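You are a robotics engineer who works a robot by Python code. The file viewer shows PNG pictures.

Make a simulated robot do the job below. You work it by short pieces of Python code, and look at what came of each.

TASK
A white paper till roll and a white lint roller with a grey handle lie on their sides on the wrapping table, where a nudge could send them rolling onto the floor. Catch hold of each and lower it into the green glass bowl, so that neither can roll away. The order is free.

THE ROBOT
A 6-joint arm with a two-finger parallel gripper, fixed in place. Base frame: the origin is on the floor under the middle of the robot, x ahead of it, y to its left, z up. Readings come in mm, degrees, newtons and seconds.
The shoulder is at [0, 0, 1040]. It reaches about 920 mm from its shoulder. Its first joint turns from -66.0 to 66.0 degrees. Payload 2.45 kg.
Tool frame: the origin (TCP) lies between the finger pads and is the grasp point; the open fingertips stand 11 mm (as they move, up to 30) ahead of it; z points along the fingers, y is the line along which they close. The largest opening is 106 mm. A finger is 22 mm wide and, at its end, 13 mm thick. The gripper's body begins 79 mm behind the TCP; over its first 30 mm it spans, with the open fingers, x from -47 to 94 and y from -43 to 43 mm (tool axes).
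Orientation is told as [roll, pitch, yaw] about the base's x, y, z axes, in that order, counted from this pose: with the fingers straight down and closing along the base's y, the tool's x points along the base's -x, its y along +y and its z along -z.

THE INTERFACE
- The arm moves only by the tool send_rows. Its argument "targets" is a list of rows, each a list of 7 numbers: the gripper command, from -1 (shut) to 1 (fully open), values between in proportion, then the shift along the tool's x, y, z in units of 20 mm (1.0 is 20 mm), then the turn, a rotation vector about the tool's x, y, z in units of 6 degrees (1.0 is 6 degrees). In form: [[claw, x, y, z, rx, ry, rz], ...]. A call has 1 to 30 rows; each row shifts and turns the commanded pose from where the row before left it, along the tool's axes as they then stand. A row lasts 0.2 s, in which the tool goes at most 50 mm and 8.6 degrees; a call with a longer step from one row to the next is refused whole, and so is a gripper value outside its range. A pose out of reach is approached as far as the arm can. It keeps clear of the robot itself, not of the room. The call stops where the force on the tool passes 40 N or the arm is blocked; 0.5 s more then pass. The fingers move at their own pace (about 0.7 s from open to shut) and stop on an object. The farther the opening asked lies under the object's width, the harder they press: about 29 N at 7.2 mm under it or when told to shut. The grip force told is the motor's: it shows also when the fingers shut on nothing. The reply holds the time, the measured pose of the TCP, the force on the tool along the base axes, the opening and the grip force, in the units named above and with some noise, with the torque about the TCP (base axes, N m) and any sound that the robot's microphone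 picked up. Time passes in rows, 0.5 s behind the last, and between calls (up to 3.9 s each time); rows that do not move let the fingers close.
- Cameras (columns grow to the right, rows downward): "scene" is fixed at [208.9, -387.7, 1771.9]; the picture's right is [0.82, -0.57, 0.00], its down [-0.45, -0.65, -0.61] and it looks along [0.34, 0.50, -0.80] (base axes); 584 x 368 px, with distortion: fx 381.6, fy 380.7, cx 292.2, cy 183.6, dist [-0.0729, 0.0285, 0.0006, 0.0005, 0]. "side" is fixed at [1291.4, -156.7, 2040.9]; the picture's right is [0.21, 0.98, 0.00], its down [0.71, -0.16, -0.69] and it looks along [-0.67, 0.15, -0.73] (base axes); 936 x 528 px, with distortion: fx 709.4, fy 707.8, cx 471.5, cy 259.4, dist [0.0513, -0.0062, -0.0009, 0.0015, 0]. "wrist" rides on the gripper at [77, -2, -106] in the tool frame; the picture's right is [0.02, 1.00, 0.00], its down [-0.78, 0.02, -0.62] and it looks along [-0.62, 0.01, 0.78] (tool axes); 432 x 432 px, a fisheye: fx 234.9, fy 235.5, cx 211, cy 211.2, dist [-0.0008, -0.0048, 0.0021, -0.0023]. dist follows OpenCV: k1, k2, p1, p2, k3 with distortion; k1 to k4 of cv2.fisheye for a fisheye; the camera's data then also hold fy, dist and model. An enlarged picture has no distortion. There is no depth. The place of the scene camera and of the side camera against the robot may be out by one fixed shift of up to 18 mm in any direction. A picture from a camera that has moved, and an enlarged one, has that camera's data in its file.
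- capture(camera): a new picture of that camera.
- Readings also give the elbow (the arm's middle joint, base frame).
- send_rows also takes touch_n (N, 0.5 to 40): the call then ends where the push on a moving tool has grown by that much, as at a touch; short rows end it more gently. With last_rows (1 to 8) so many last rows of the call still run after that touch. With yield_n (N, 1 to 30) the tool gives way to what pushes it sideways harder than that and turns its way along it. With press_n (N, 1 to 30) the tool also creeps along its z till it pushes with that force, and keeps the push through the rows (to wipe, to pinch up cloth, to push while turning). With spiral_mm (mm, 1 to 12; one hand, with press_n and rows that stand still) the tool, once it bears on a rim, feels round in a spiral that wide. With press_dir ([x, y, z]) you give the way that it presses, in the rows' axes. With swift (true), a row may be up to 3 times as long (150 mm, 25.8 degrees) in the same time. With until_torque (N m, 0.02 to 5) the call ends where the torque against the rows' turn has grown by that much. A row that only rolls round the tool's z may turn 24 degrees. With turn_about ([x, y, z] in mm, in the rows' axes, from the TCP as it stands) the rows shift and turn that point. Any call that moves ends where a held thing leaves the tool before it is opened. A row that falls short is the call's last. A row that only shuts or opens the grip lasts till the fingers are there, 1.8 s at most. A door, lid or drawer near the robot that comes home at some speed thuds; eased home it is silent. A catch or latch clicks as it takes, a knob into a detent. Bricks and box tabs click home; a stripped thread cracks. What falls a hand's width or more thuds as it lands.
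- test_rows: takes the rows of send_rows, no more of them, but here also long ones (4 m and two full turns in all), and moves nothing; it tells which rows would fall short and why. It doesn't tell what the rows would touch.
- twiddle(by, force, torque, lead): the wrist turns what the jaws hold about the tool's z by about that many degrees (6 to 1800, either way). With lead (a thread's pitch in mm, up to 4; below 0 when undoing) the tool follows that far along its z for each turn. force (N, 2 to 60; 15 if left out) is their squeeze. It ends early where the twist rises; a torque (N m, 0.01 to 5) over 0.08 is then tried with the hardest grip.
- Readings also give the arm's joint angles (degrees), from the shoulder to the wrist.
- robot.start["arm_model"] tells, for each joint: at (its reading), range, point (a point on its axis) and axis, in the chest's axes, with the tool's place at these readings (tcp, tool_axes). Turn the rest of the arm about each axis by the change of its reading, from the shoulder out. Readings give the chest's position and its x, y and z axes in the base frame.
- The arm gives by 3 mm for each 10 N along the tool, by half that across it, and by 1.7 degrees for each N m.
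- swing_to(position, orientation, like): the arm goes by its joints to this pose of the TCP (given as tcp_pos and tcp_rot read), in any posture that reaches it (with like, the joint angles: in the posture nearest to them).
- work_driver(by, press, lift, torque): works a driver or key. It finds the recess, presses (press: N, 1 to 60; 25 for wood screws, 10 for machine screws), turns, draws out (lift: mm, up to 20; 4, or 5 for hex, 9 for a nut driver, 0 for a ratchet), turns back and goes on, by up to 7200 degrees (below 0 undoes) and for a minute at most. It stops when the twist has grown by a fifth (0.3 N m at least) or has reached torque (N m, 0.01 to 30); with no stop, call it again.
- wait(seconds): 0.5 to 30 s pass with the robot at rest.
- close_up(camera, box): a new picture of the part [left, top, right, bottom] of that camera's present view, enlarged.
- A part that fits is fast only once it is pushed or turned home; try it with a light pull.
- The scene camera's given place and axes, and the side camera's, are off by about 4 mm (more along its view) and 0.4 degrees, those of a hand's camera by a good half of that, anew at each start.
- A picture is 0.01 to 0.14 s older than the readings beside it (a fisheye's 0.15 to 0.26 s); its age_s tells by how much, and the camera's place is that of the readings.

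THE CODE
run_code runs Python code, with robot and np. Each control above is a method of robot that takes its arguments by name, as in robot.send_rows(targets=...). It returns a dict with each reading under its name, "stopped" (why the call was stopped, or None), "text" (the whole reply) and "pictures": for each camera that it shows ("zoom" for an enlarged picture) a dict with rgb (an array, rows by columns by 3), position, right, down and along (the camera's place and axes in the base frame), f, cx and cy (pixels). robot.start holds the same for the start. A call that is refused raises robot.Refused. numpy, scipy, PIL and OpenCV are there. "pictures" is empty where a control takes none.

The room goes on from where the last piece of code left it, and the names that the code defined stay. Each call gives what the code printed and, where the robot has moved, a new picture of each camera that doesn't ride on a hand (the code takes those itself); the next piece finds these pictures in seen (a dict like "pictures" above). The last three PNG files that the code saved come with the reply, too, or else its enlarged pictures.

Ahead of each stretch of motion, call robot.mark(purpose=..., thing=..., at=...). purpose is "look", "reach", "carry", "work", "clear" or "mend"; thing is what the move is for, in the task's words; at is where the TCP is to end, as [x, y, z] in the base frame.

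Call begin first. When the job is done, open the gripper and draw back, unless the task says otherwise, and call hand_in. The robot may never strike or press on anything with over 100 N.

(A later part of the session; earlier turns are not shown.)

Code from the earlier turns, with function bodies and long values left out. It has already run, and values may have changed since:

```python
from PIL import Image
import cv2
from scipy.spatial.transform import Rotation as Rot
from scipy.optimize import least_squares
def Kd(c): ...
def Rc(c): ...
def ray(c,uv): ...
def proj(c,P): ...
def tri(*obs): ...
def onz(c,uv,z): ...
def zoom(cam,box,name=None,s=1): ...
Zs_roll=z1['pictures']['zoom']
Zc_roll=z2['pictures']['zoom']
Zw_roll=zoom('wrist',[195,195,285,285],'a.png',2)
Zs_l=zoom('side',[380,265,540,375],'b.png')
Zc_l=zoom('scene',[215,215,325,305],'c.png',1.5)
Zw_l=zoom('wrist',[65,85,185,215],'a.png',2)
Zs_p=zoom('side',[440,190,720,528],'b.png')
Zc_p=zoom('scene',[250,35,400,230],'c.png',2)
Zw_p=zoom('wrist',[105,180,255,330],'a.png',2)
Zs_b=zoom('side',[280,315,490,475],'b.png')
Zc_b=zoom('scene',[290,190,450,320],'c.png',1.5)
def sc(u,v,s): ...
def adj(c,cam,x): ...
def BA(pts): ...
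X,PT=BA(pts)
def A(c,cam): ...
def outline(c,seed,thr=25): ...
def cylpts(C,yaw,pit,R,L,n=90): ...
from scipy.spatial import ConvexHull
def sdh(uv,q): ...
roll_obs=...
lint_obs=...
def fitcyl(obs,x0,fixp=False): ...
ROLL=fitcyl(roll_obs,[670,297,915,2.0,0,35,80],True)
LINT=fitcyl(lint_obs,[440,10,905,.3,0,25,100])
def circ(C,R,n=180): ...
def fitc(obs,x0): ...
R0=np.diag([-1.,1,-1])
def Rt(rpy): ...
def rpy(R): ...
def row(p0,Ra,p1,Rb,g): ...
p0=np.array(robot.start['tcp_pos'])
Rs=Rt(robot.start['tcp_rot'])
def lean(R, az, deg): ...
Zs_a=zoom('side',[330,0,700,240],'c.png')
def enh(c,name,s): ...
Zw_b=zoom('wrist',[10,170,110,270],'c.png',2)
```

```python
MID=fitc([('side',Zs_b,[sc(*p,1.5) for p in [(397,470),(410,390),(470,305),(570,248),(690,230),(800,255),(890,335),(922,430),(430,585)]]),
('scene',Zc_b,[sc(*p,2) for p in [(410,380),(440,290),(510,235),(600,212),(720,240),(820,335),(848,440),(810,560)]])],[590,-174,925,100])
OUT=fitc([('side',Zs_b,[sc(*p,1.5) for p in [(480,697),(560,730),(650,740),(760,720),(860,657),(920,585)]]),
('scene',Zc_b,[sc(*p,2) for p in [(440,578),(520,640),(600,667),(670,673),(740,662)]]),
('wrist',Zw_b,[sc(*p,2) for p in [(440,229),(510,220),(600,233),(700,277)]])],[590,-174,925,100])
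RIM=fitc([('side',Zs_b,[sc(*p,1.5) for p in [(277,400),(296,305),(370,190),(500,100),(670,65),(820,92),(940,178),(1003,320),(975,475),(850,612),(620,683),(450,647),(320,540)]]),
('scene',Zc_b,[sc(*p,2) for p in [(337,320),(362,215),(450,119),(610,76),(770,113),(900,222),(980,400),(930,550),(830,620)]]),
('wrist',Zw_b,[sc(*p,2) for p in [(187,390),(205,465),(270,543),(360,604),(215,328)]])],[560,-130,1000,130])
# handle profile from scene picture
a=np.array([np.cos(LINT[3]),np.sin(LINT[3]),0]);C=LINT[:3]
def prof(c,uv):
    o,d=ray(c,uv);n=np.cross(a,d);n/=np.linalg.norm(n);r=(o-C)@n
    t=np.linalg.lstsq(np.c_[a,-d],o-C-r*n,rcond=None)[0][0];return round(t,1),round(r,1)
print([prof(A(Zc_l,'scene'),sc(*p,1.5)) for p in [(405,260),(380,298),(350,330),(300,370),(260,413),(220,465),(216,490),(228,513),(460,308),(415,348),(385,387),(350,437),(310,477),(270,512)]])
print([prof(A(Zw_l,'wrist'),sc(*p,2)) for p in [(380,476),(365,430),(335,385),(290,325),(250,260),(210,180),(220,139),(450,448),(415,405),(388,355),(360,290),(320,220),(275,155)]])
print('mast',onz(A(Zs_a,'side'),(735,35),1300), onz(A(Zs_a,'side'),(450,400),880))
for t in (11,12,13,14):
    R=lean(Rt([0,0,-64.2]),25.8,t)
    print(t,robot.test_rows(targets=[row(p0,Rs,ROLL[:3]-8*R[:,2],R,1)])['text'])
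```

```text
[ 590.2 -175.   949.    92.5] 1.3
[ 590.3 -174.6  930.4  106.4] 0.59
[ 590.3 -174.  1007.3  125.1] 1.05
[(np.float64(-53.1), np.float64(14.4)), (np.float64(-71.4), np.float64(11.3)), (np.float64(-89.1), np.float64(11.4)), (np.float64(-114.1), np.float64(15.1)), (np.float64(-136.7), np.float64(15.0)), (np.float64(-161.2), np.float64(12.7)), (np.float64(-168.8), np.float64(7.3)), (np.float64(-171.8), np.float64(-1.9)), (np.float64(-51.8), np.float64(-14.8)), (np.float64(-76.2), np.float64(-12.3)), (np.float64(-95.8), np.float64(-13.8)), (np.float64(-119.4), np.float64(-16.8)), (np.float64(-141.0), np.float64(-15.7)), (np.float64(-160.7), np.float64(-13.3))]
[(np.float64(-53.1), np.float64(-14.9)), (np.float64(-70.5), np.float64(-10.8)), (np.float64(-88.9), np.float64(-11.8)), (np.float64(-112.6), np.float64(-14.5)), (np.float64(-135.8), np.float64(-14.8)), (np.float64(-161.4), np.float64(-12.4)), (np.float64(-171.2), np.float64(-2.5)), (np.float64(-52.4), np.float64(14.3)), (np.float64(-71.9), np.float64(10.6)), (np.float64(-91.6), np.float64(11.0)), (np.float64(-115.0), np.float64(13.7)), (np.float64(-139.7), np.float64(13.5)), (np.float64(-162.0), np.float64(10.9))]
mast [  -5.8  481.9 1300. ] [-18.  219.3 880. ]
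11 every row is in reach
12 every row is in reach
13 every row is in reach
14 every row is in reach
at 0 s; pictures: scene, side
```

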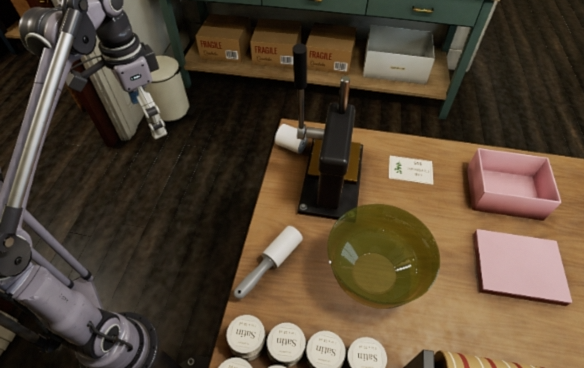

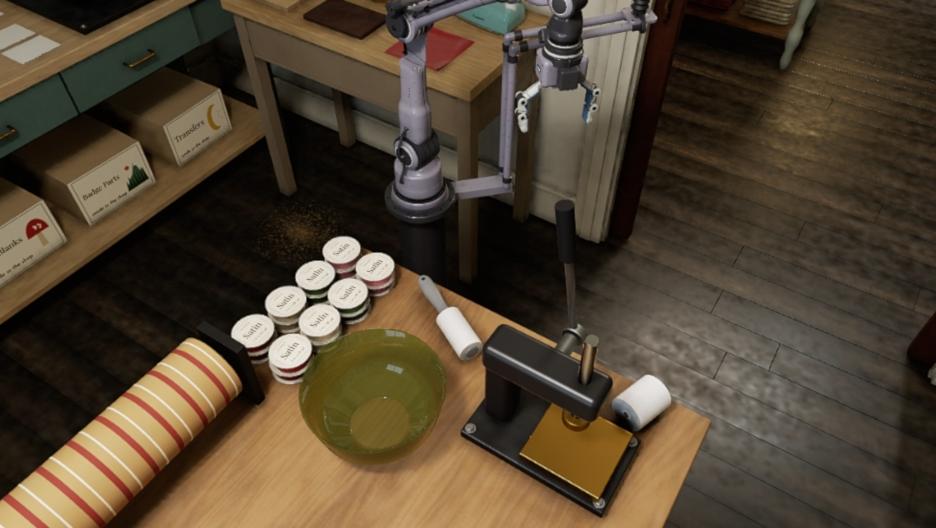

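```python
from scipy.interpolate import CubicSpline, PchipInterpolator
from scipy.special import comb
ST=robot.start
def cur(): return np.array(ST['tcp_pos'],float),Rt(ST['tcp_rot'])
def gw(w): return float(np.clip(w/53-1,-1,1))
def bez(P,u):
    P=np.array(P,float);n=len(P)-1
    return sum(comb(n,i)*np.outer(u**i*(1-u)**(n-i),P[i]) for i in range(n+1))
def plan(ctrl,Rs_,g0,g1,v=38,w=7,start=None,acc=3,dec=3):
    p,R=start or cur(); u=np.linspace(0,1,600)
    P=bez([p]+list(ctrl),u)
    RV=bez([np.zeros(3)]+[Rot.from_matrix(Q@R.T).as_rotvec() for Q in Rs_],u); RR=Rot.from_rotvec(RV)
    ds=np.maximum(np.linalg.norm(np.diff(P,axis=0),axis=1)/v,np.degrees((RR[1:]*RR[:-1].inv()).magnitude())/w)+1e-9
    s=np.r_[0,np.cumsum(ds)]
    for n in range(2,60):
        k=np.arange(n);wt=np.minimum(1,np.minimum((k+.7)/acc,(n-k-.4)/dec))
        if wt.sum()>=s[-1]: break
    uu=np.interp(np.cumsum(wt)/wt.sum()*s[-1],s,u)
    Ps=bez([p]+list(ctrl),uu);Rq=[Rot.from_rotvec([np.interp(x,u,RV[:,j]) for j in range(3)]).as_matrix()@R for x in uu]
    rows=[]
    for i in range(n):
        rows.append(row(p,R,Ps[i],Rq[i],g0+(g1-g0)*min(1,(i+1)/(n*.7))));p,R=Ps[i],Rq[i]
    return rows,Ps,Rq
def send(rows,**k):
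    global ST
    ST=robot.send_rows(targets=rows,**k);print(ST['text']);return ST
LEV=np.array([609,169,1083])+np.outer(np.linspace(0,1,30),np.array([577,137,1353])-[609,169,1083])
def levclear(Ps,Rq):
    o=[]
    for p,R in zip(Ps,Rq):
        ax=p-np.outer(np.linspace(-20,226,25),R[:,2]);w=ax[-1]
        r=np.hypot(*w[:2]);h=w[2]-1040;d=np.hypot(r,h);al=np.arctan2(h,r)+np.arccos(np.clip((312**2+d*d-385**2)/(2*312*d),-1,1))
        e=np.r_[w[:2]/r*312*np.cos(al),1040+312*np.sin(al)];fa=e+np.outer(np.linspace(0,1,30),w-e)
        o.append((int(np.linalg.norm(ax[:,None]-LEV,axis=2).min()),int(np.linalg.norm(fa[:,None]-LEV,axis=2).min()),int(d)))
    return o
Rg=lean(Rt([0,0,-64.2]),25.8,15); G=ROLL[:3]-10*Rg[:,2]; PRE=G-85*Rg[:,2]
rows,Ps,Rq=plan([[430,290,1190],PRE-70*Rg[:,2]+[-25,5,0],PRE],[Rg,Rg],1,gw(96))
print(len(rows),levclear(Ps,Rq)); t=robot.test_rows(targets=rows)['text'];print(t)
if t.startswith('every'):
    robot.mark(purpose='reach',thing='white paper till roll',at=G.round(1).tolist())
    send(rows)
    W1=robot.capture(camera='wrist')['pictures']['wrist']
    def overlay(c,Pl,name,s=2):
        im=cv2.resize(c['rgb'],None,fx=s,fy=s,interpolation=cv2.INTER_CUBIC)
        for P in Pl:
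            for q in proj(c,P): cv2.circle(im,(int(round((q[0]+.5)*s-.5)),int(round((q[1]+.5)*s-.5))),1,(255,0,0),-1)
        Image.fromarray(im).save(name)
    overlay(A(W1,'wrist'),[cylpts(ROLL[:3],ROLL[3],0,ROLL[5],ROLL[6])],'a.png')
```

```text
16 [(307, 341, 582), (296, 328, 583), (278, 307, 584), (258, 283, 586), (238, 257, 589), (217, 232, 594), (196, 207, 599), (176, 185, 606), (157, 166, 614), (140, 150, 623), (127, 137, 633), (118, 125, 644), (112, 114, 656), (110, 106, 666), (108, 101, 671), (108, 99, 673)]
every row is in reach
time: 3.7
tcp_pos: [644.2, 287.8, 1005.8]
tcp_rot: [14.9, 0.0, -64.3]
contact_force: [-0.2, 0.2, 0.8]
torque: [0.0, 0.01, 0.01]
gripper_width: 96.8
finger_force: 0.1
joint angles: [-23.8, 56.2, 0.0, 87.8, 0.5, 75.1, 88.1]
elbow: [234.5, 101.6, 1215.5]
joints allow a turn about the tool's z of: [80.0, -260.0]
chest position: [0.4, 1.1, 1040.5]
chest axes: [[1.0, 0.0, 0.0], [0.0, 1.0, 0.0], [0.0, 0.0, 1.0]]
at 4 s; pictures: scene, side, a.png
```

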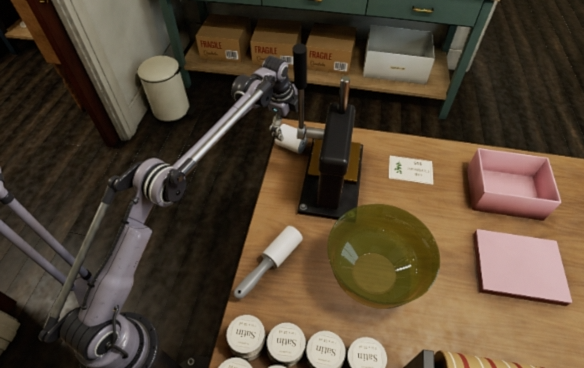

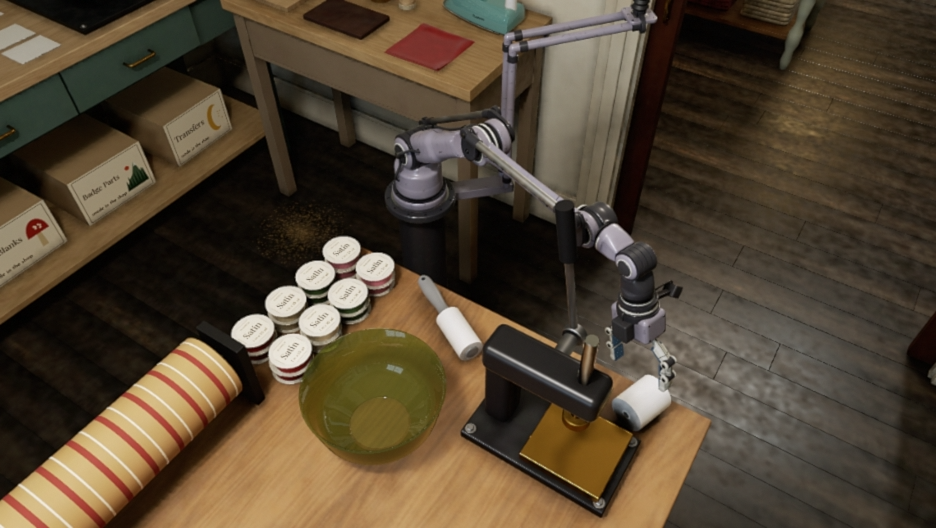

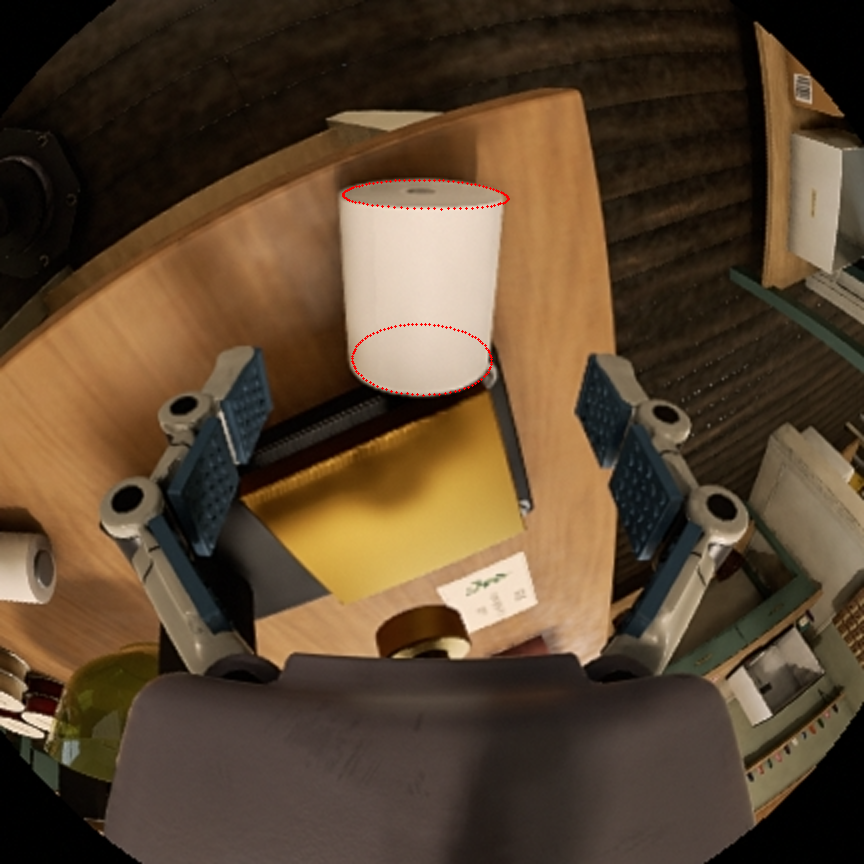

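```python
RC=ROLL[:3]-1.0*Rg[:,1]+0.5*Rg[:,0]
G=RC-10*Rg[:,2]
rows,Ps,Rq=plan([G],[Rg],gw(96),gw(94),v=22,acc=2,dec=3)
rows+= [[gw(w),0,0,0,0,0,0] for w in (82,73,66,58,58)]
robot.mark(purpose='reach',thing='white paper till roll',at=G.round(1).tolist())
send(rows)
W2=robot.capture(camera='wrist')['pictures']['wrist']
overlay(A(W2,'wrist'),[cylpts(RC,ROLL[3],0,ROLL[5],ROLL[6])],'a.png')
z=zoom('side',[570,310,726,460],'b.png')
```

```text
time: 6.9
tcp_pos: [664.8, 295.1, 924.8]
tcp_rot: [15.0, 0.0, -64.3]
contact_force: [-0.6, -0.1, 0.7]
mean force: [-0.01, -0.02, 0.06]
torque: [0.05, -0.06, 0.01]
gripper_width: 67.7
finger_force: 24.3
joint angles: [-23.8, 64.7, 0.0, 96.0, 0.5, 75.0, 87.9]
elbow: [258.0, 112.0, 1172.5]
joints allow a turn about the tool's z of: [80.0, -260.0]
chest position: [0.4, 1.1, 1040.5]
chest axes: [[1.0, 0.0, 0.0], [0.0, 1.0, 0.0], [0.0, 0.0, 1.0]]
at 7 s; pictures: scene, side, a.png, b.png
```

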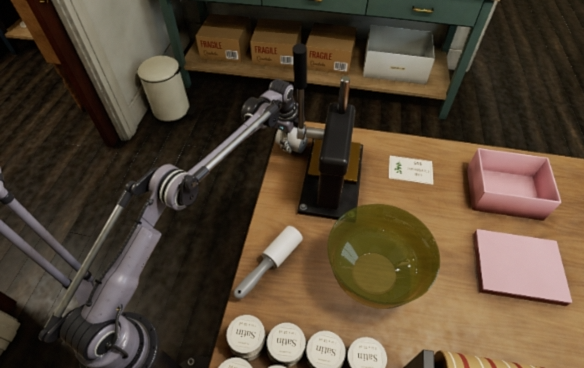

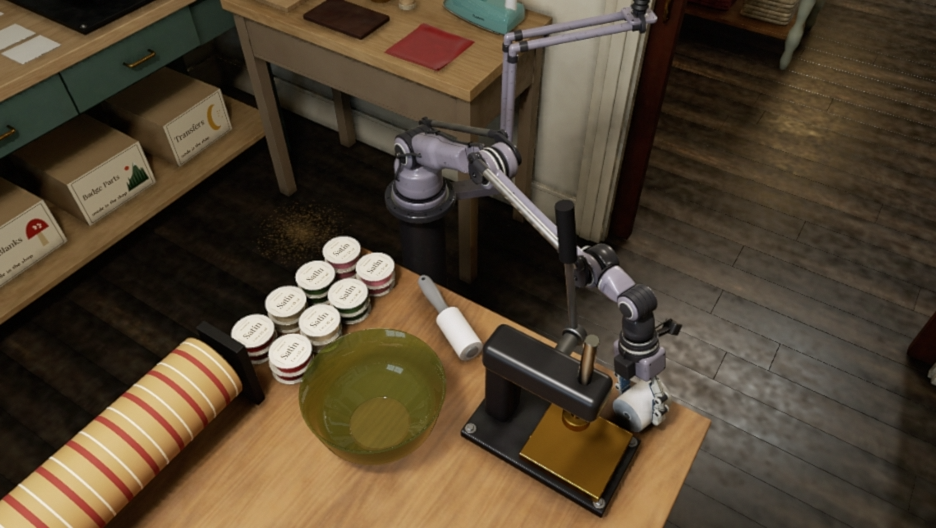

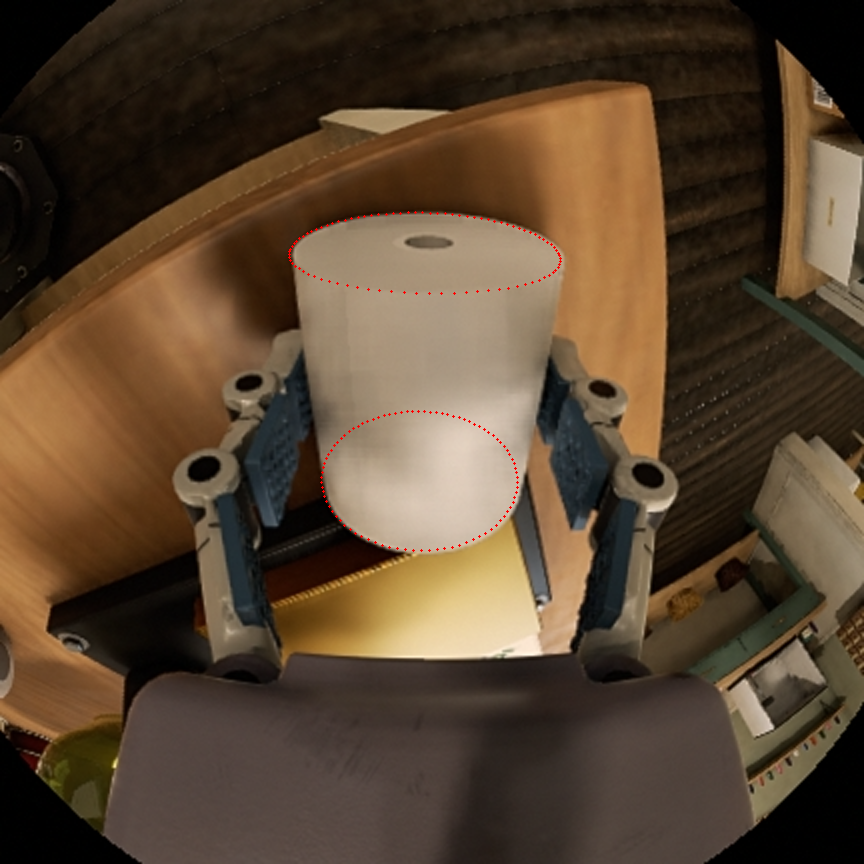

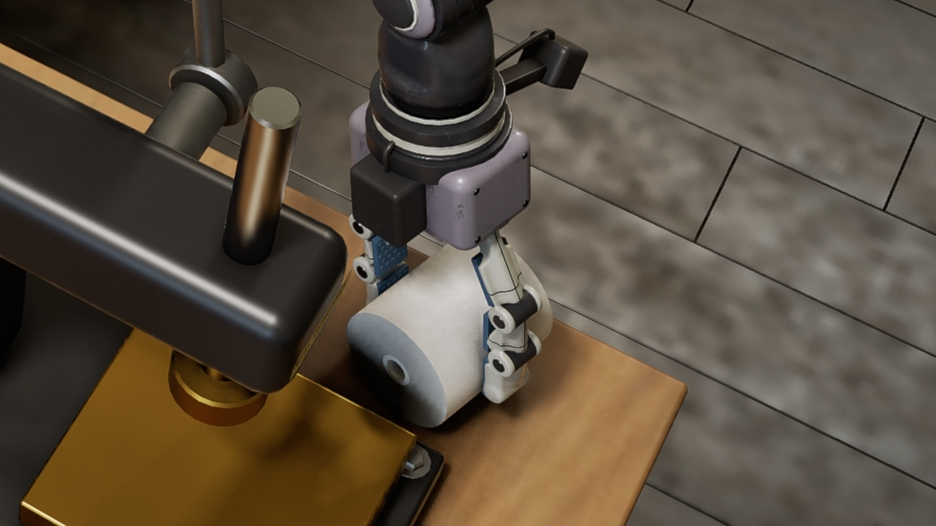

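```python
from scipy.interpolate import BSpline
from scipy.spatial import cKDTree
def bez(P,u):
    P=np.array(P,float);n=len(P);k=min(3,n-1)
    return BSpline(np.r_[np.zeros(k),np.linspace(0,1,n-k+1),np.ones(k)],P,k)(np.clip(u,0,1))
def boxp(x,y,z,s=8):
    g=np.meshgrid(*[np.linspace(a,b,max(2,int((b-a)/s)+1)) for a,b in (x,y,z)]);return np.c_[g[0].ravel(),g[1].ravel(),g[2].ravel()]
def hand(w,tip):
    f=np.vstack([boxp((-11,11),(w/2,w/2+13),(-5,tip),4),boxp((-12,12),(w/2,w/2+21),(-60,tip-25),5)])
    return np.vstack([f,f*[1,-1,1],boxp((-50,50),(-45,45),(-260,-79)),boxp((50,100),(-20,20),(-150,-79))])
BC=np.array([590.3,-174.3]);PROF=np.array([[0,885],[55,885],[102,934],[121.5,1007],[125,1007]])
BOWL=np.vstack([circ([*BC,z],r,240) for i in range(4) for r,z in np.linspace(PROF[i],PROF[i+1],25)])
Rp=Rot.from_euler('z',45,degrees=True).as_matrix()
PRESS=np.vstack([boxp((0,225),(-35,35),(1050,1135)),boxp((0,70),(-35,35),(880,1060)),boxp((-10,260),(-82,82),(880,900)),boxp((95,245),(-70,70),(900,922)),boxp((100,140),(30,103),(1065,1101))])@Rp.T+[590,20,0]
PRESS=np.vstack([PRESS]+[circ(p,14,12) for p in LEV])
TB,TP=cKDTree(BOWL),cKDTree(PRESS)
def clear(Ps,Rq,H,O=None):
    for p,R,l in zip(Ps,Rq,levclear(Ps,Rq)):
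        h=H@R.T+p; s=f'{p.round(0)} hand: press {TP.query(h)[0].min():.0f} bowl {TB.query(h)[0].min():.0f} arm {l}'
        if O is not None: o=O@R.T+p; s+=f' thing: press {TP.query(o)[0].min():.0f} bowl {TB.query(o)[0].min():.0f}'
        print(s)
p,R=cur()
OB=(np.vstack([cylpts(ROLL[:3],ROLL[3],0,ROLL[5],L,40) for L in (80,50,20)])-p)@R
Rpl=lean(Rt([0,0,-73.6]),196.4,7); RPL=np.r_[BC-20*a[:2],919.2]; GPL=RPL-10*Rpl[:,2]
up=np.array([0,0,1.])
Rv=Rt([0,0,-73.6])
ctrl=[G-75*Rg[:,2]+[-4,6,0],[560,285,1045],[440,190,1075],[425,20,1090],[500,-140,1105],GPL+[-3,0,165],GPL+up*70,GPL+up*14]
rows,Ps,Rq=plan(ctrl,[Rg,Rg,lean(Rt([0,0,-67]),25,10),lean(Rt([0,0,-70]),20,5),Rv,lean(Rv,196.4,3),Rpl,Rpl],gw(56),gw(56),v=38,dec=4)
print(len(rows));clear(Ps,Rq,hand(68,27),OB);print(robot.test_rows(targets=rows)['text'])
clear([GPL],[Rpl],hand(68,27),OB);clear([GPL],[Rpl],hand(80,23),OB)
```

```text
26
[662. 295. 933.] hand: press 23 bowl 269 arm (108, 95, 675) thing: press 15 bowl 310
[654. 294. 953.] hand: press 26 bowl 271 arm (109, 99, 671) thing: press 27 bowl 304
[638. 293. 981.] hand: press 31 bowl 272 arm (111, 106, 662) thing: press 50 bowl 297
[ 613.  288. 1008.] hand: press 39 bowl 273 arm (111, 113, 646) thing: press 67 bowl 289
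[ 582.  280. 1028.] hand: press 44 bowl 273 arm (111, 120, 624) thing: press 57 bowl 281
[ 551.  267. 1042.] hand: press 51 bowl 271 arm (115, 128, 599) thing: press 57 bowl 272
[ 520.  248. 1053.] hand: press 50 bowl 267 arm (121, 137, 574) thing: press 60 bowl 260
[ 493.  225. 1062.] hand: press 55 bowl 260 arm (130, 147, 551) thing: press 62 bowl 245
[ 469.  197. 1069.] hand: press 70 bowl 251 arm (143, 156, 530) thing: press 70 bowl 227
[ 452.  165. 1074.] hand: press 82 bowl 234 arm (156, 164, 512) thing: press 89 bowl 204
[ 441.  130. 1079.] hand: press 95 bowl 209 arm (171, 172, 501) thing: press 99 bowl 177
[ 436.   94. 1083.] hand: press 86 bowl 178 arm (180, 180, 496) thing: press 86 bowl 148
[ 436.   57. 1087.] hand: press 77 bowl 147 arm (190, 190, 497) thing: press 83 bowl 118
[ 440.   20. 1090.] hand: press 71 bowl 116 arm (201, 201, 504) thing: press 90 bowl 89
[ 449.  -16. 1093.] hand: press 75 bowl 89 arm (215, 215, 516) thing: press 94 bowl 64
[ 461.  -51. 1096.] hand: press 86 bowl 70 arm (230, 230, 534) thing: press 95 bowl 48
[ 477.  -84. 1099.] hand: press 99 bowl 66 arm (248, 248, 557) thing: press 103 bowl 47
[ 496. -116. 1101.] hand: press 109 bowl 66 arm (267, 267, 583) thing: press 112 bowl 49
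[ 520. -144. 1100.] hand: press 109 bowl 66 arm (287, 286, 612) thing: press 116 bowl 50
[ 547. -166. 1088.] hand: press 99 bowl 63 arm (303, 297, 640) thing: press 122 bowl 56
[ 564. -176. 1057.] hand: press 87 bowl 52 arm (314, 302, 651) thing: press 126 bowl 54
[ 570. -179. 1021.] hand: press 81 bowl 46 arm (319, 305, 649) thing: press 127 bowl 49
[ 572. -179.  988.] hand: press 77 bowl 39 arm (323, 307, 644) thing: press 118 bowl 43
[ 572. -180.  964.] hand: press 76 bowl 29 arm (326, 310, 639) thing: press 108 bowl 27
[ 572. -180.  949.] hand: press 76 bowl 19 arm (327, 311, 636) thing: press 103 bowl 16
[ 572. -180.  943.] hand: press 76 bowl 15 arm (328, 312, 635) thing: press 102 bowl 13
every row is in reach
[ 572. -180.  929.] hand: press 76 bowl 6 arm (330, 313, 633) thing: press 99 bowl 0
[ 572. -180.  929.] hand: press 76 bowl 5 arm (330, 313, 633) thing: press 99 bowl 0
at 7 s; pictures: scene, side
```

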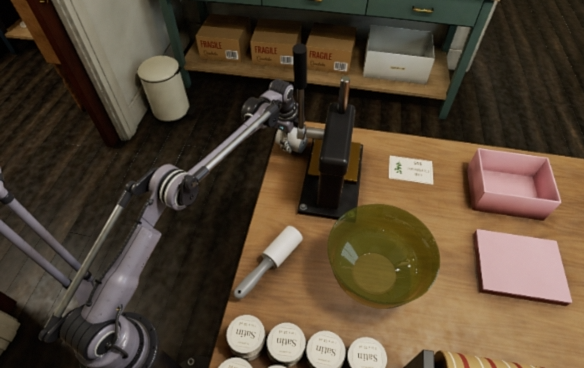

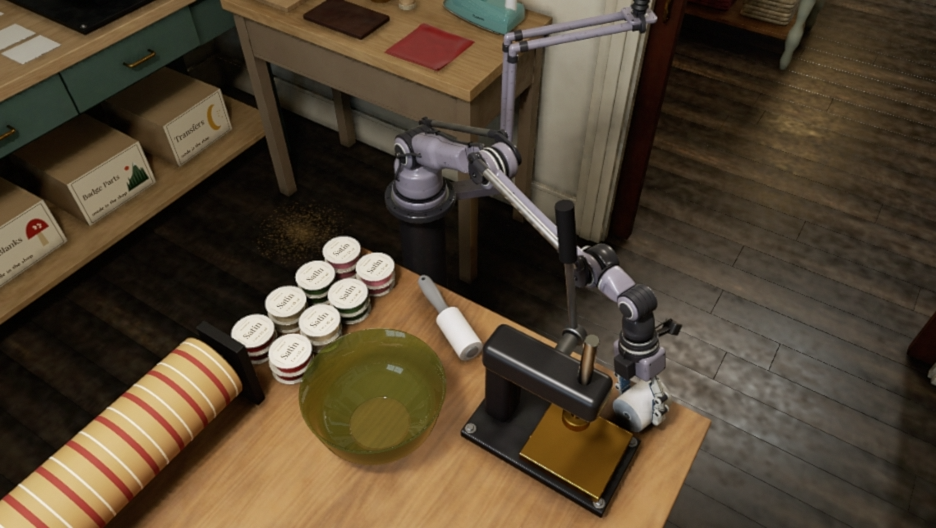

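```python
Rpl=lean(Rv,196.4,9); RPL=np.r_[BC-19*a[:2],919.2]; GPL=RPL-10*Rpl[:,2]
ctrl=[G-75*Rg[:,2]+[-4,8,0],[560,292,1045],[435,195,1075],[425,20,1090],[500,-140,1100],GPL+[-3,0,160],GPL+up*70,GPL+up*16]
rows,Ps,Rq=plan(ctrl,[Rg,Rg,lean(Rt([0,0,-67]),25,10),lean(Rt([0,0,-70]),20,5),Rv,lean(Rv,196.4,3),Rpl,Rpl],gw(56),gw(56),v=36,dec=4)
print(len(rows))
robot.mark(purpose='carry',thing='white paper till roll',at=GPL.round(1).tolist())
send(rows)
W3=robot.capture(camera='wrist')['pictures']['wrist'];p,R=cur()
RINGS=[circ([*BC,z],r) for r,z in PROF[1:]]
overlay(A(W3,'wrist'),RINGS+[OB[:80]@R.T+p],'a.png')
z=zoom('side',[280,315,490,475]);overlay(A(z,'side'),RINGS+[OB[:80]@R.T+p],'b.png',1.5)
z=zoom('scene',[290,190,450,320]);overlay(A(z,'scene'),RINGS+[OB[:80]@R.T+p],'c.png',2)
```

```text
27
time: 12.8
tcp_pos: [573.9, -178.5, 944.6]
tcp_rot: [-8.9, 0.3, -73.4]
contact_force: [0.0, -0.2, -1.3]
torque: [-0.02, 0.02, 0.01]
gripper_width: 67.7
finger_force: 24.0
joint angles: [15.5, 52.8, 0.0, 102.1, -4.6, 97.6, 57.5]
elbow: [237.0, -66.2, 1226.5]
joints allow a turn about the tool's z of: [110.0, -230.0]
chest position: [0.4, 1.1, 1040.5]
chest axes: [[1.0, 0.0, 0.0], [0.0, 1.0, 0.0], [0.0, 0.0, 1.0]]
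at 13 s; pictures: scene, side, a.png, b.png, c.png
```

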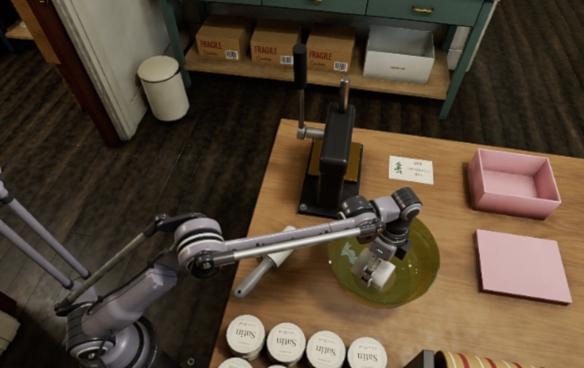

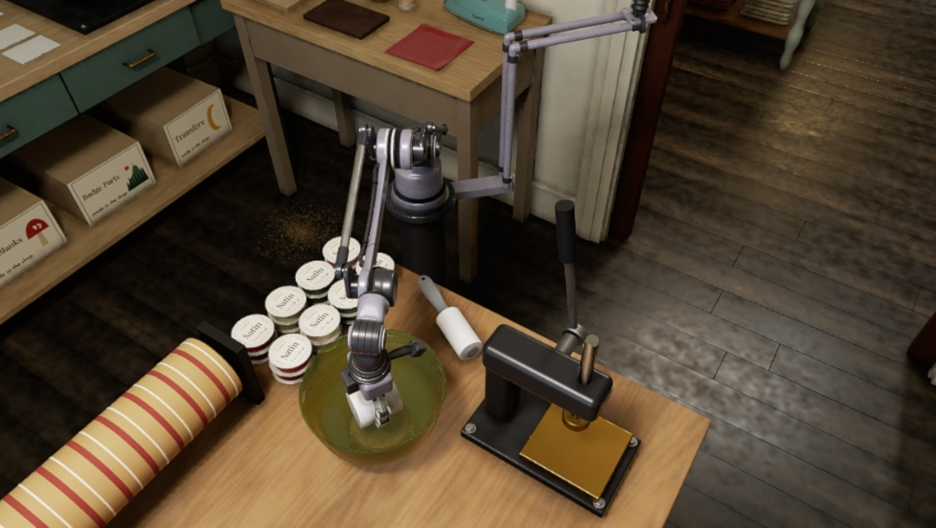

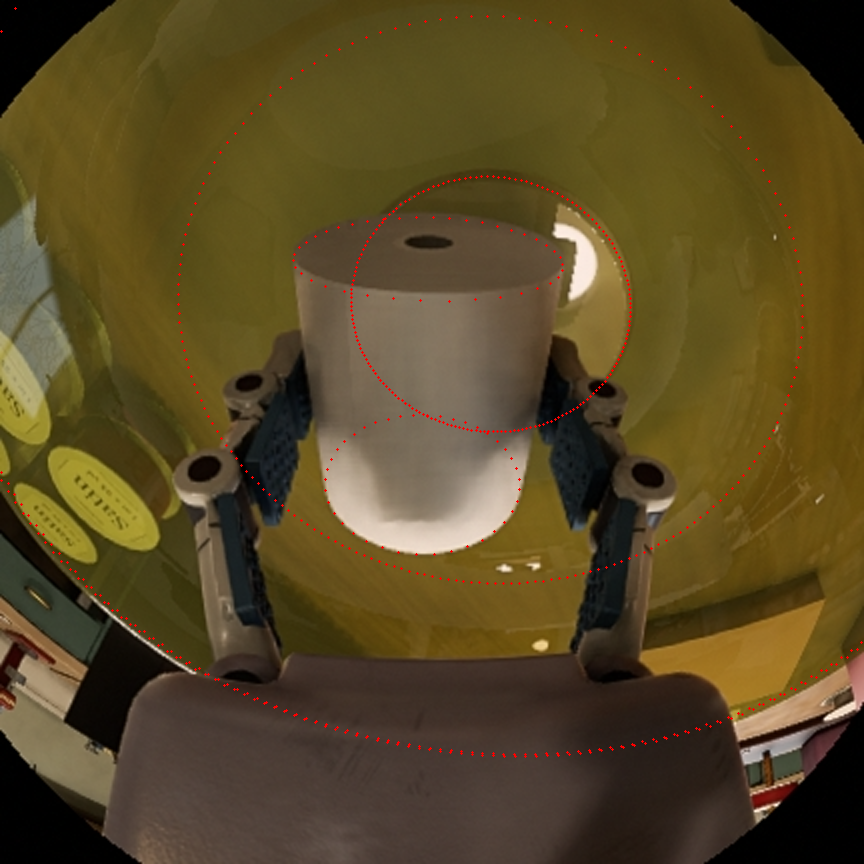

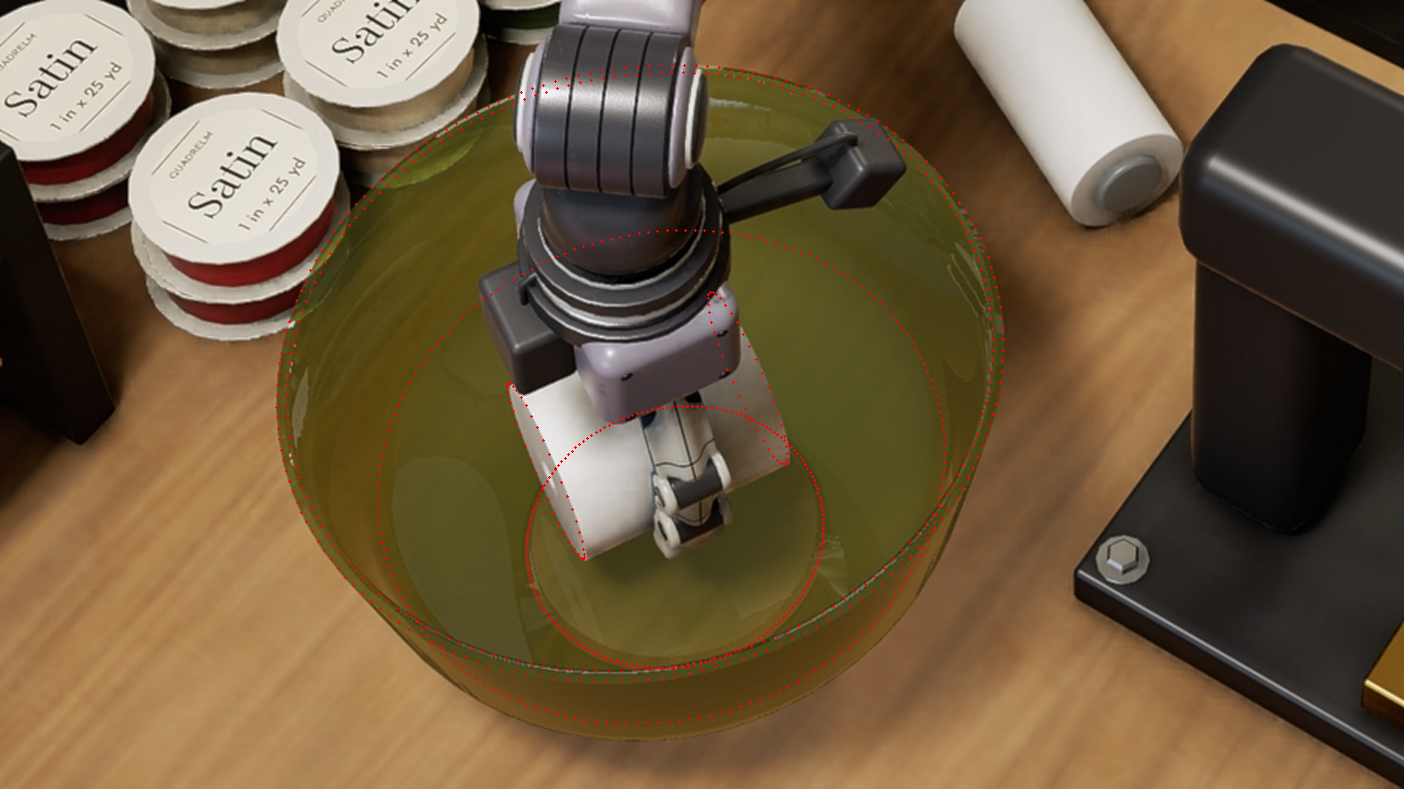

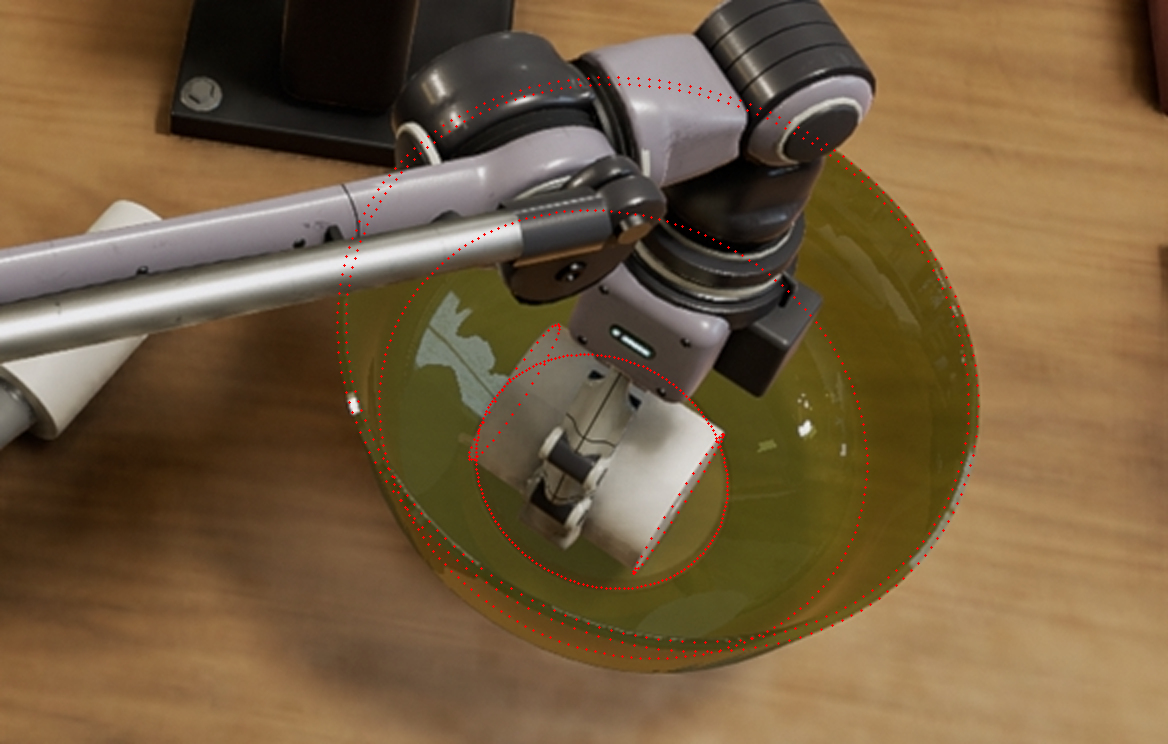

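```python
p,R=cur()
def down(steps,g,R,d=-up): return [[g,*(R.T@(d*s)/20).tolist(),0,0,0] for s in steps]
send(down([4,4,3,2]+[1.2]*8,gw(56),R),touch_n=2.5)
```

```text
time: 14.2
tcp_pos: [573.9, -178.9, 933.6]
tcp_rot: [-8.9, 0.2, -73.4]
contact_force: [0.1, 0.2, -0.8]
torque: [-0.07, -0.02, -0.01]
gripper_width: 67.7
finger_force: 23.8
joint angles: [15.6, 53.6, 0.0, 103.8, -4.7, 97.6, 57.4]
elbow: [241.5, -68.5, 1222.4]
joints allow a turn about the tool's z of: [110.0, -230.0]
chest position: [0.4, 1.1, 1040.5]
chest axes: [[1.0, 0.0, 0.0], [0.0, 1.0, 0.0], [0.0, 0.0, 1.0]]
stopped in row 5: the force on the tool changed by as much as was asked; the commanded pose now lies on the row's line, as far along as the tool got
at 14 s; pictures: scene, side
```

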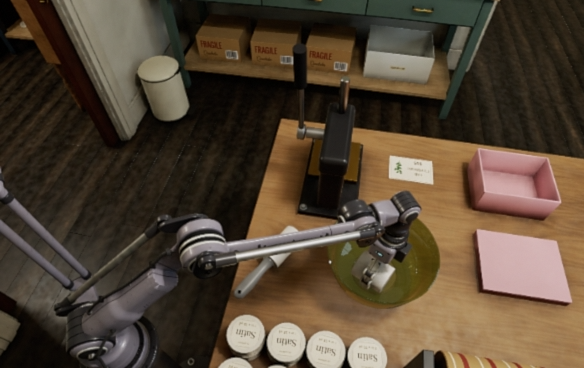

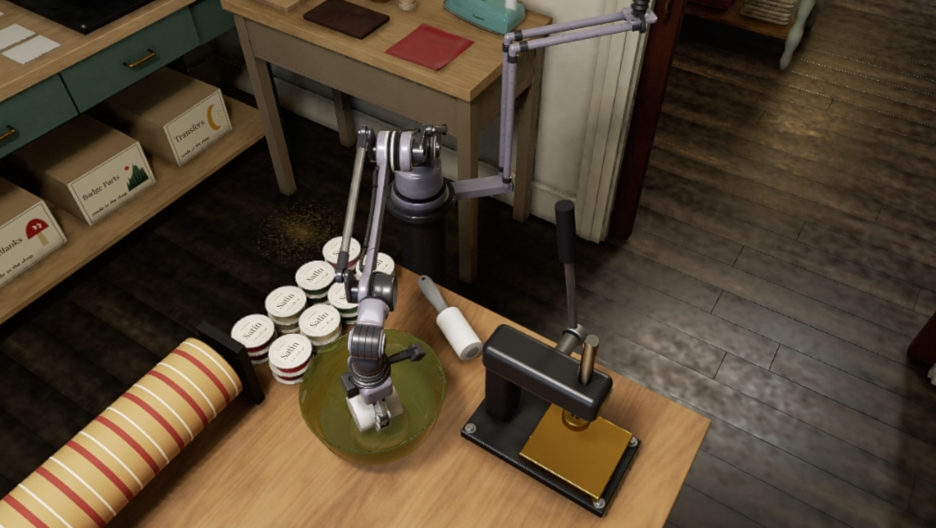

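```python
ST=robot.wait(seconds=0.5);print(ST['text'])
W4=robot.capture(camera='wrist')['pictures']['wrist'];p,R=cur()
overlay(A(W4,'wrist'),RINGS+[OB[:80]@R.T+p],'a.png')
z=zoom('side',[325,370,425,455]);overlay(A(z,'side'),RINGS[:1],'b.png',1)
z=zoom('scene',[340,240,410,305]);overlay(A(z,'scene'),RINGS[:1],'c.png',2)
```

```text
time: 14.8
tcp_pos: [573.9, -178.9, 933.6]
tcp_rot: [-8.9, 0.2, -73.4]
contact_force: [0.5, 0.7, 0.3]
mean force: [0.17, 0.53, 0.0]
torque: [-0.04, -0.01, 0.04]
gripper_width: 67.7
finger_force: 24.2
joint angles: [15.6, 53.6, 0.0, 103.8, -4.7, 97.6, 57.4]
elbow: [241.5, -68.5, 1222.4]
chest position: [0.4, 1.1, 1040.5]
chest axes: [[1.0, 0.0, 0.0], [0.0, 1.0, 0.0], [0.0, 0.0, 1.0]]
at 15 s; pictures: scene, side, a.png, b.png, c.png
```

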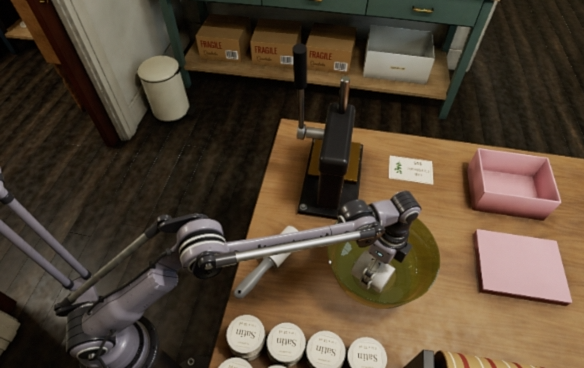

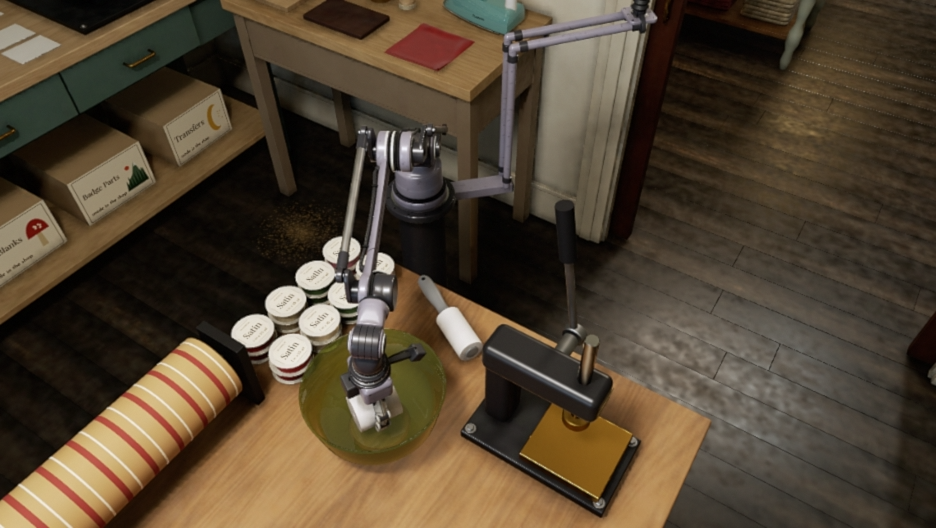

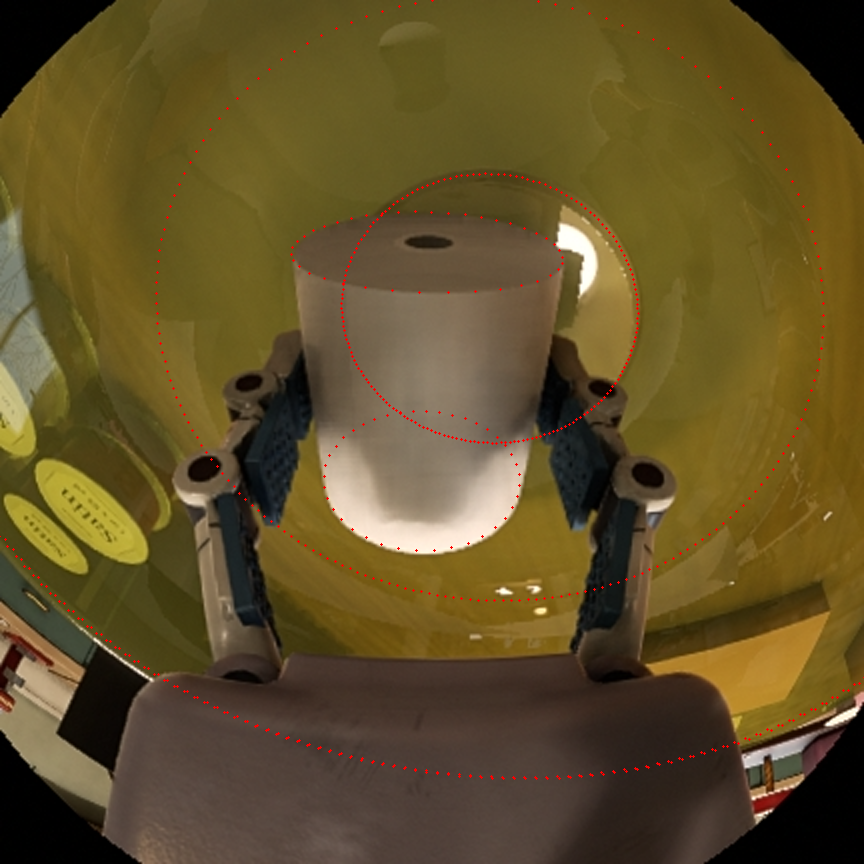

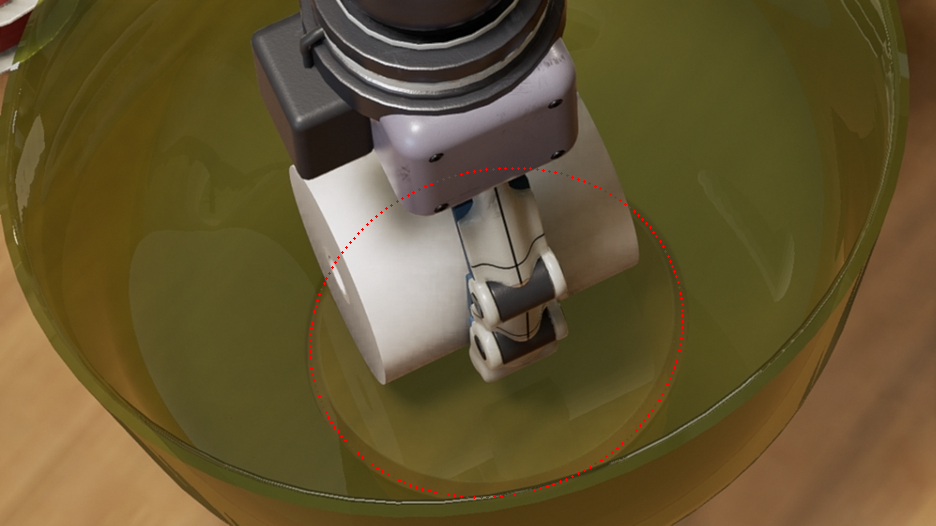

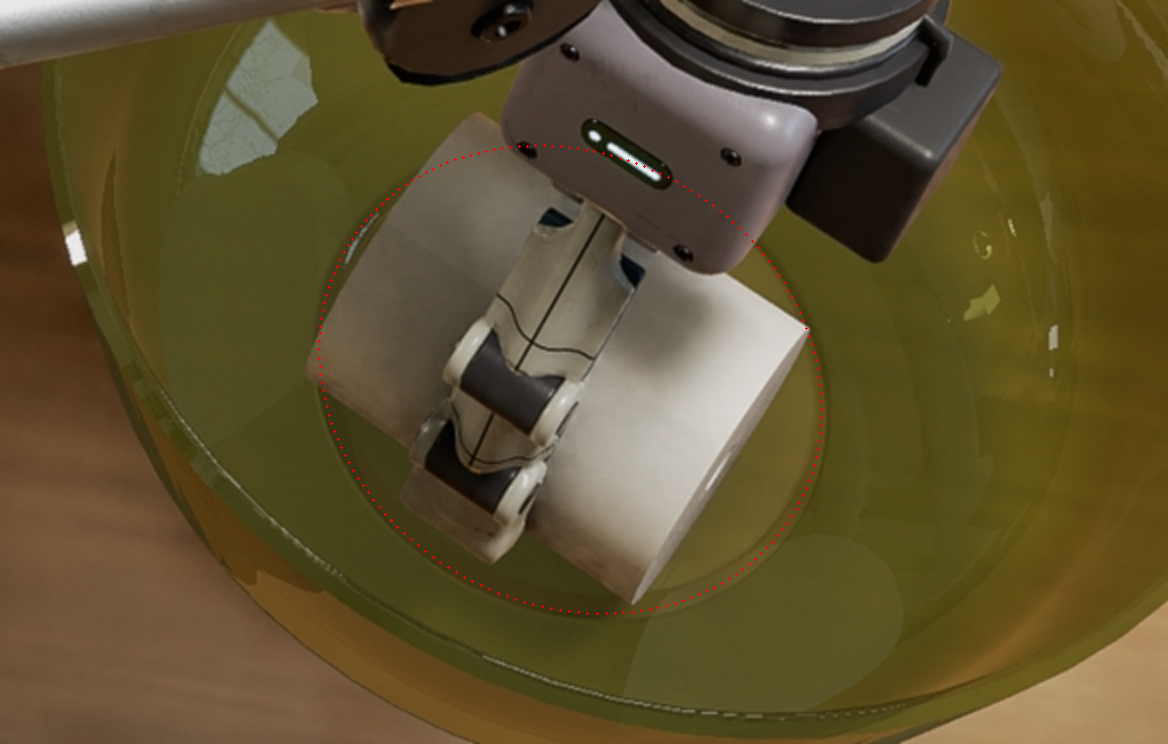

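```python
p,R=cur()
Rl=lean(Rt([0,0,16.4]),16.4,8); HG=LINT[:3]-74*a; GL=HG-12*Rl[:,2]; PREL=GL-65*Rl[:,2]
ctrl=[p-45*R[:,2],p-125*R[:,2]+[-10,0,0],[530,-145,1090],[410,-55,1085],PREL-60*Rl[:,2],PREL]
rows,Ps,Rq=plan(ctrl,[R,lean(Rv,196.4,4),Rt([0,0,-52]),lean(Rt([0,0,-5]),16,5),Rl,Rl],gw(82),gw(82),v=36,w=8)
n=len(rows);k=int(np.argmax(Ps[:,2]>1010))+1
for i in range(k,n): rows[i][0]=gw(82+(54-82)*min(1,(i-k+1)/6))
print(n);clear(Ps,Rq,hand(82,27));t=robot.test_rows(targets=rows)['text'];print(t)
ok=min(TB.query(hand(82,27)@Q.T+q)[0].min() for q,Q in zip(Ps[2:],Rq[2:]))>20
if t.startswith('every') and ok:
    robot.mark(purpose='clear',thing='white paper till roll',at=p.round(1).tolist())
    send([[gw(w),0,0,0,0,0,0] for w in (65,69,73,78,82)])
    if ST['gripper_width']>78:
        robot.mark(purpose='reach',thing='white lint roller with a grey handle',at=GL.round(1).tolist())
        send(rows)
        W5=robot.capture(camera='wrist')['pictures']['wrist']
        overlay(A(W5,'wrist'),[cylpts(LINT[:3],LINT[3],0,LINT[5],LINT[6]),LINT[:3]+np.outer(np.arange(-172,-50,7),a)],'a.png')
        Zs_b2=zoom('side',[280,315,490,475],'b.png');Zc_b2=zoom('scene',[290,190,450,320],'c.png',2)
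```

```text
18
[ 575. -179.  942.] hand: press 72 bowl 13 arm (326, 308, 644)
[ 577. -178.  962.] hand: press 70 bowl 28 arm (323, 305, 649)
[ 579. -176.  994.] hand: press 70 bowl 42 arm (319, 301, 655)
[ 577. -172. 1029.] hand: press 75 bowl 49 arm (312, 298, 656)
[ 564. -164. 1060.] hand: press 90 bowl 50 arm (302, 293, 646)
[ 546. -153. 1076.] hand: press 99 bowl 50 arm (292, 288, 627)
[ 526. -140. 1082.] hand: press 99 bowl 49 arm (282, 282, 607)
[ 506. -126. 1085.] hand: press 101 bowl 51 arm (275, 275, 585)
[ 486. -112. 1086.] hand: press 103 bowl 52 arm (269, 269, 562)
[ 466.  -97. 1085.] hand: press 108 bowl 52 arm (267, 267, 539)
[ 446.  -83. 1083.] hand: press 114 bowl 56 arm (268, 268, 515)
[ 425.  -69. 1079.] hand: press 122 bowl 63 arm (272, 272, 491)
[ 404.  -54. 1072.] hand: press 132 bowl 73 arm (280, 280, 465)
[ 383.  -41. 1061.] hand: press 150 bowl 86 arm (292, 292, 437)
[ 363.  -27. 1039.] hand: press 173 bowl 99 arm (307, 307, 404)
[ 355.  -20. 1010.] hand: press 181 bowl 104 arm (316, 316, 380)
[356. -18. 991.] hand: press 180 bowl 105 arm (318, 318, 370)
[356. -18. 984.] hand: press 180 bowl 105 arm (318, 318, 367)
every row is in reach
time: 16.3
tcp_pos: [573.9, -178.9, 933.4]
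tcp_rot: [-8.9, 0.1, -73.4]
contact_force: [1.3, 0.7, 0.1]
mean force: [-0.04, 0.07, 0.17]
torque: [0.02, 0.0, 0.03]
gripper_width: 81.6
finger_force: 0.2
joint angles: [15.6, 53.6, 0.0, 103.8, -4.7, 97.5, 57.5]
elbow: [241.5, -68.5, 1222.4]
joints allow a turn about the tool's z of: [110.0, -230.0]
chest position: [0.4, 1.1, 1040.5]
chest axes: [[1.0, 0.0, 0.0], [0.0, 1.0, 0.0], [0.0, 0.0, 1.0]]
time: 20.3
tcp_pos: [357.0, -15.9, 983.3]
tcp_rot: [-0.1, -8.0, 16.5]
contact_force: [0.4, -0.5, 1.6]
torque: [0.0, -0.04, 0.0]
gripper_width: 54.7
finger_force: 0.1
joint angles: [4.4, -3.9, 0.0, 119.9, 2.7, 82.6, -20.9]
elbow: [-22.3, 3.7, 1351.0]
joints allow a turn about the tool's z of: [190.0, -150.0]
chest position: [0.4, 1.1, 1040.5]
chest axes: [[1.0, 0.0, 0.0], [0.0, 1.0, 0.0], [0.0, 0.0, 1.0]]
at 21 s; pictures: scene, side, a.png, b.png, c.png
```

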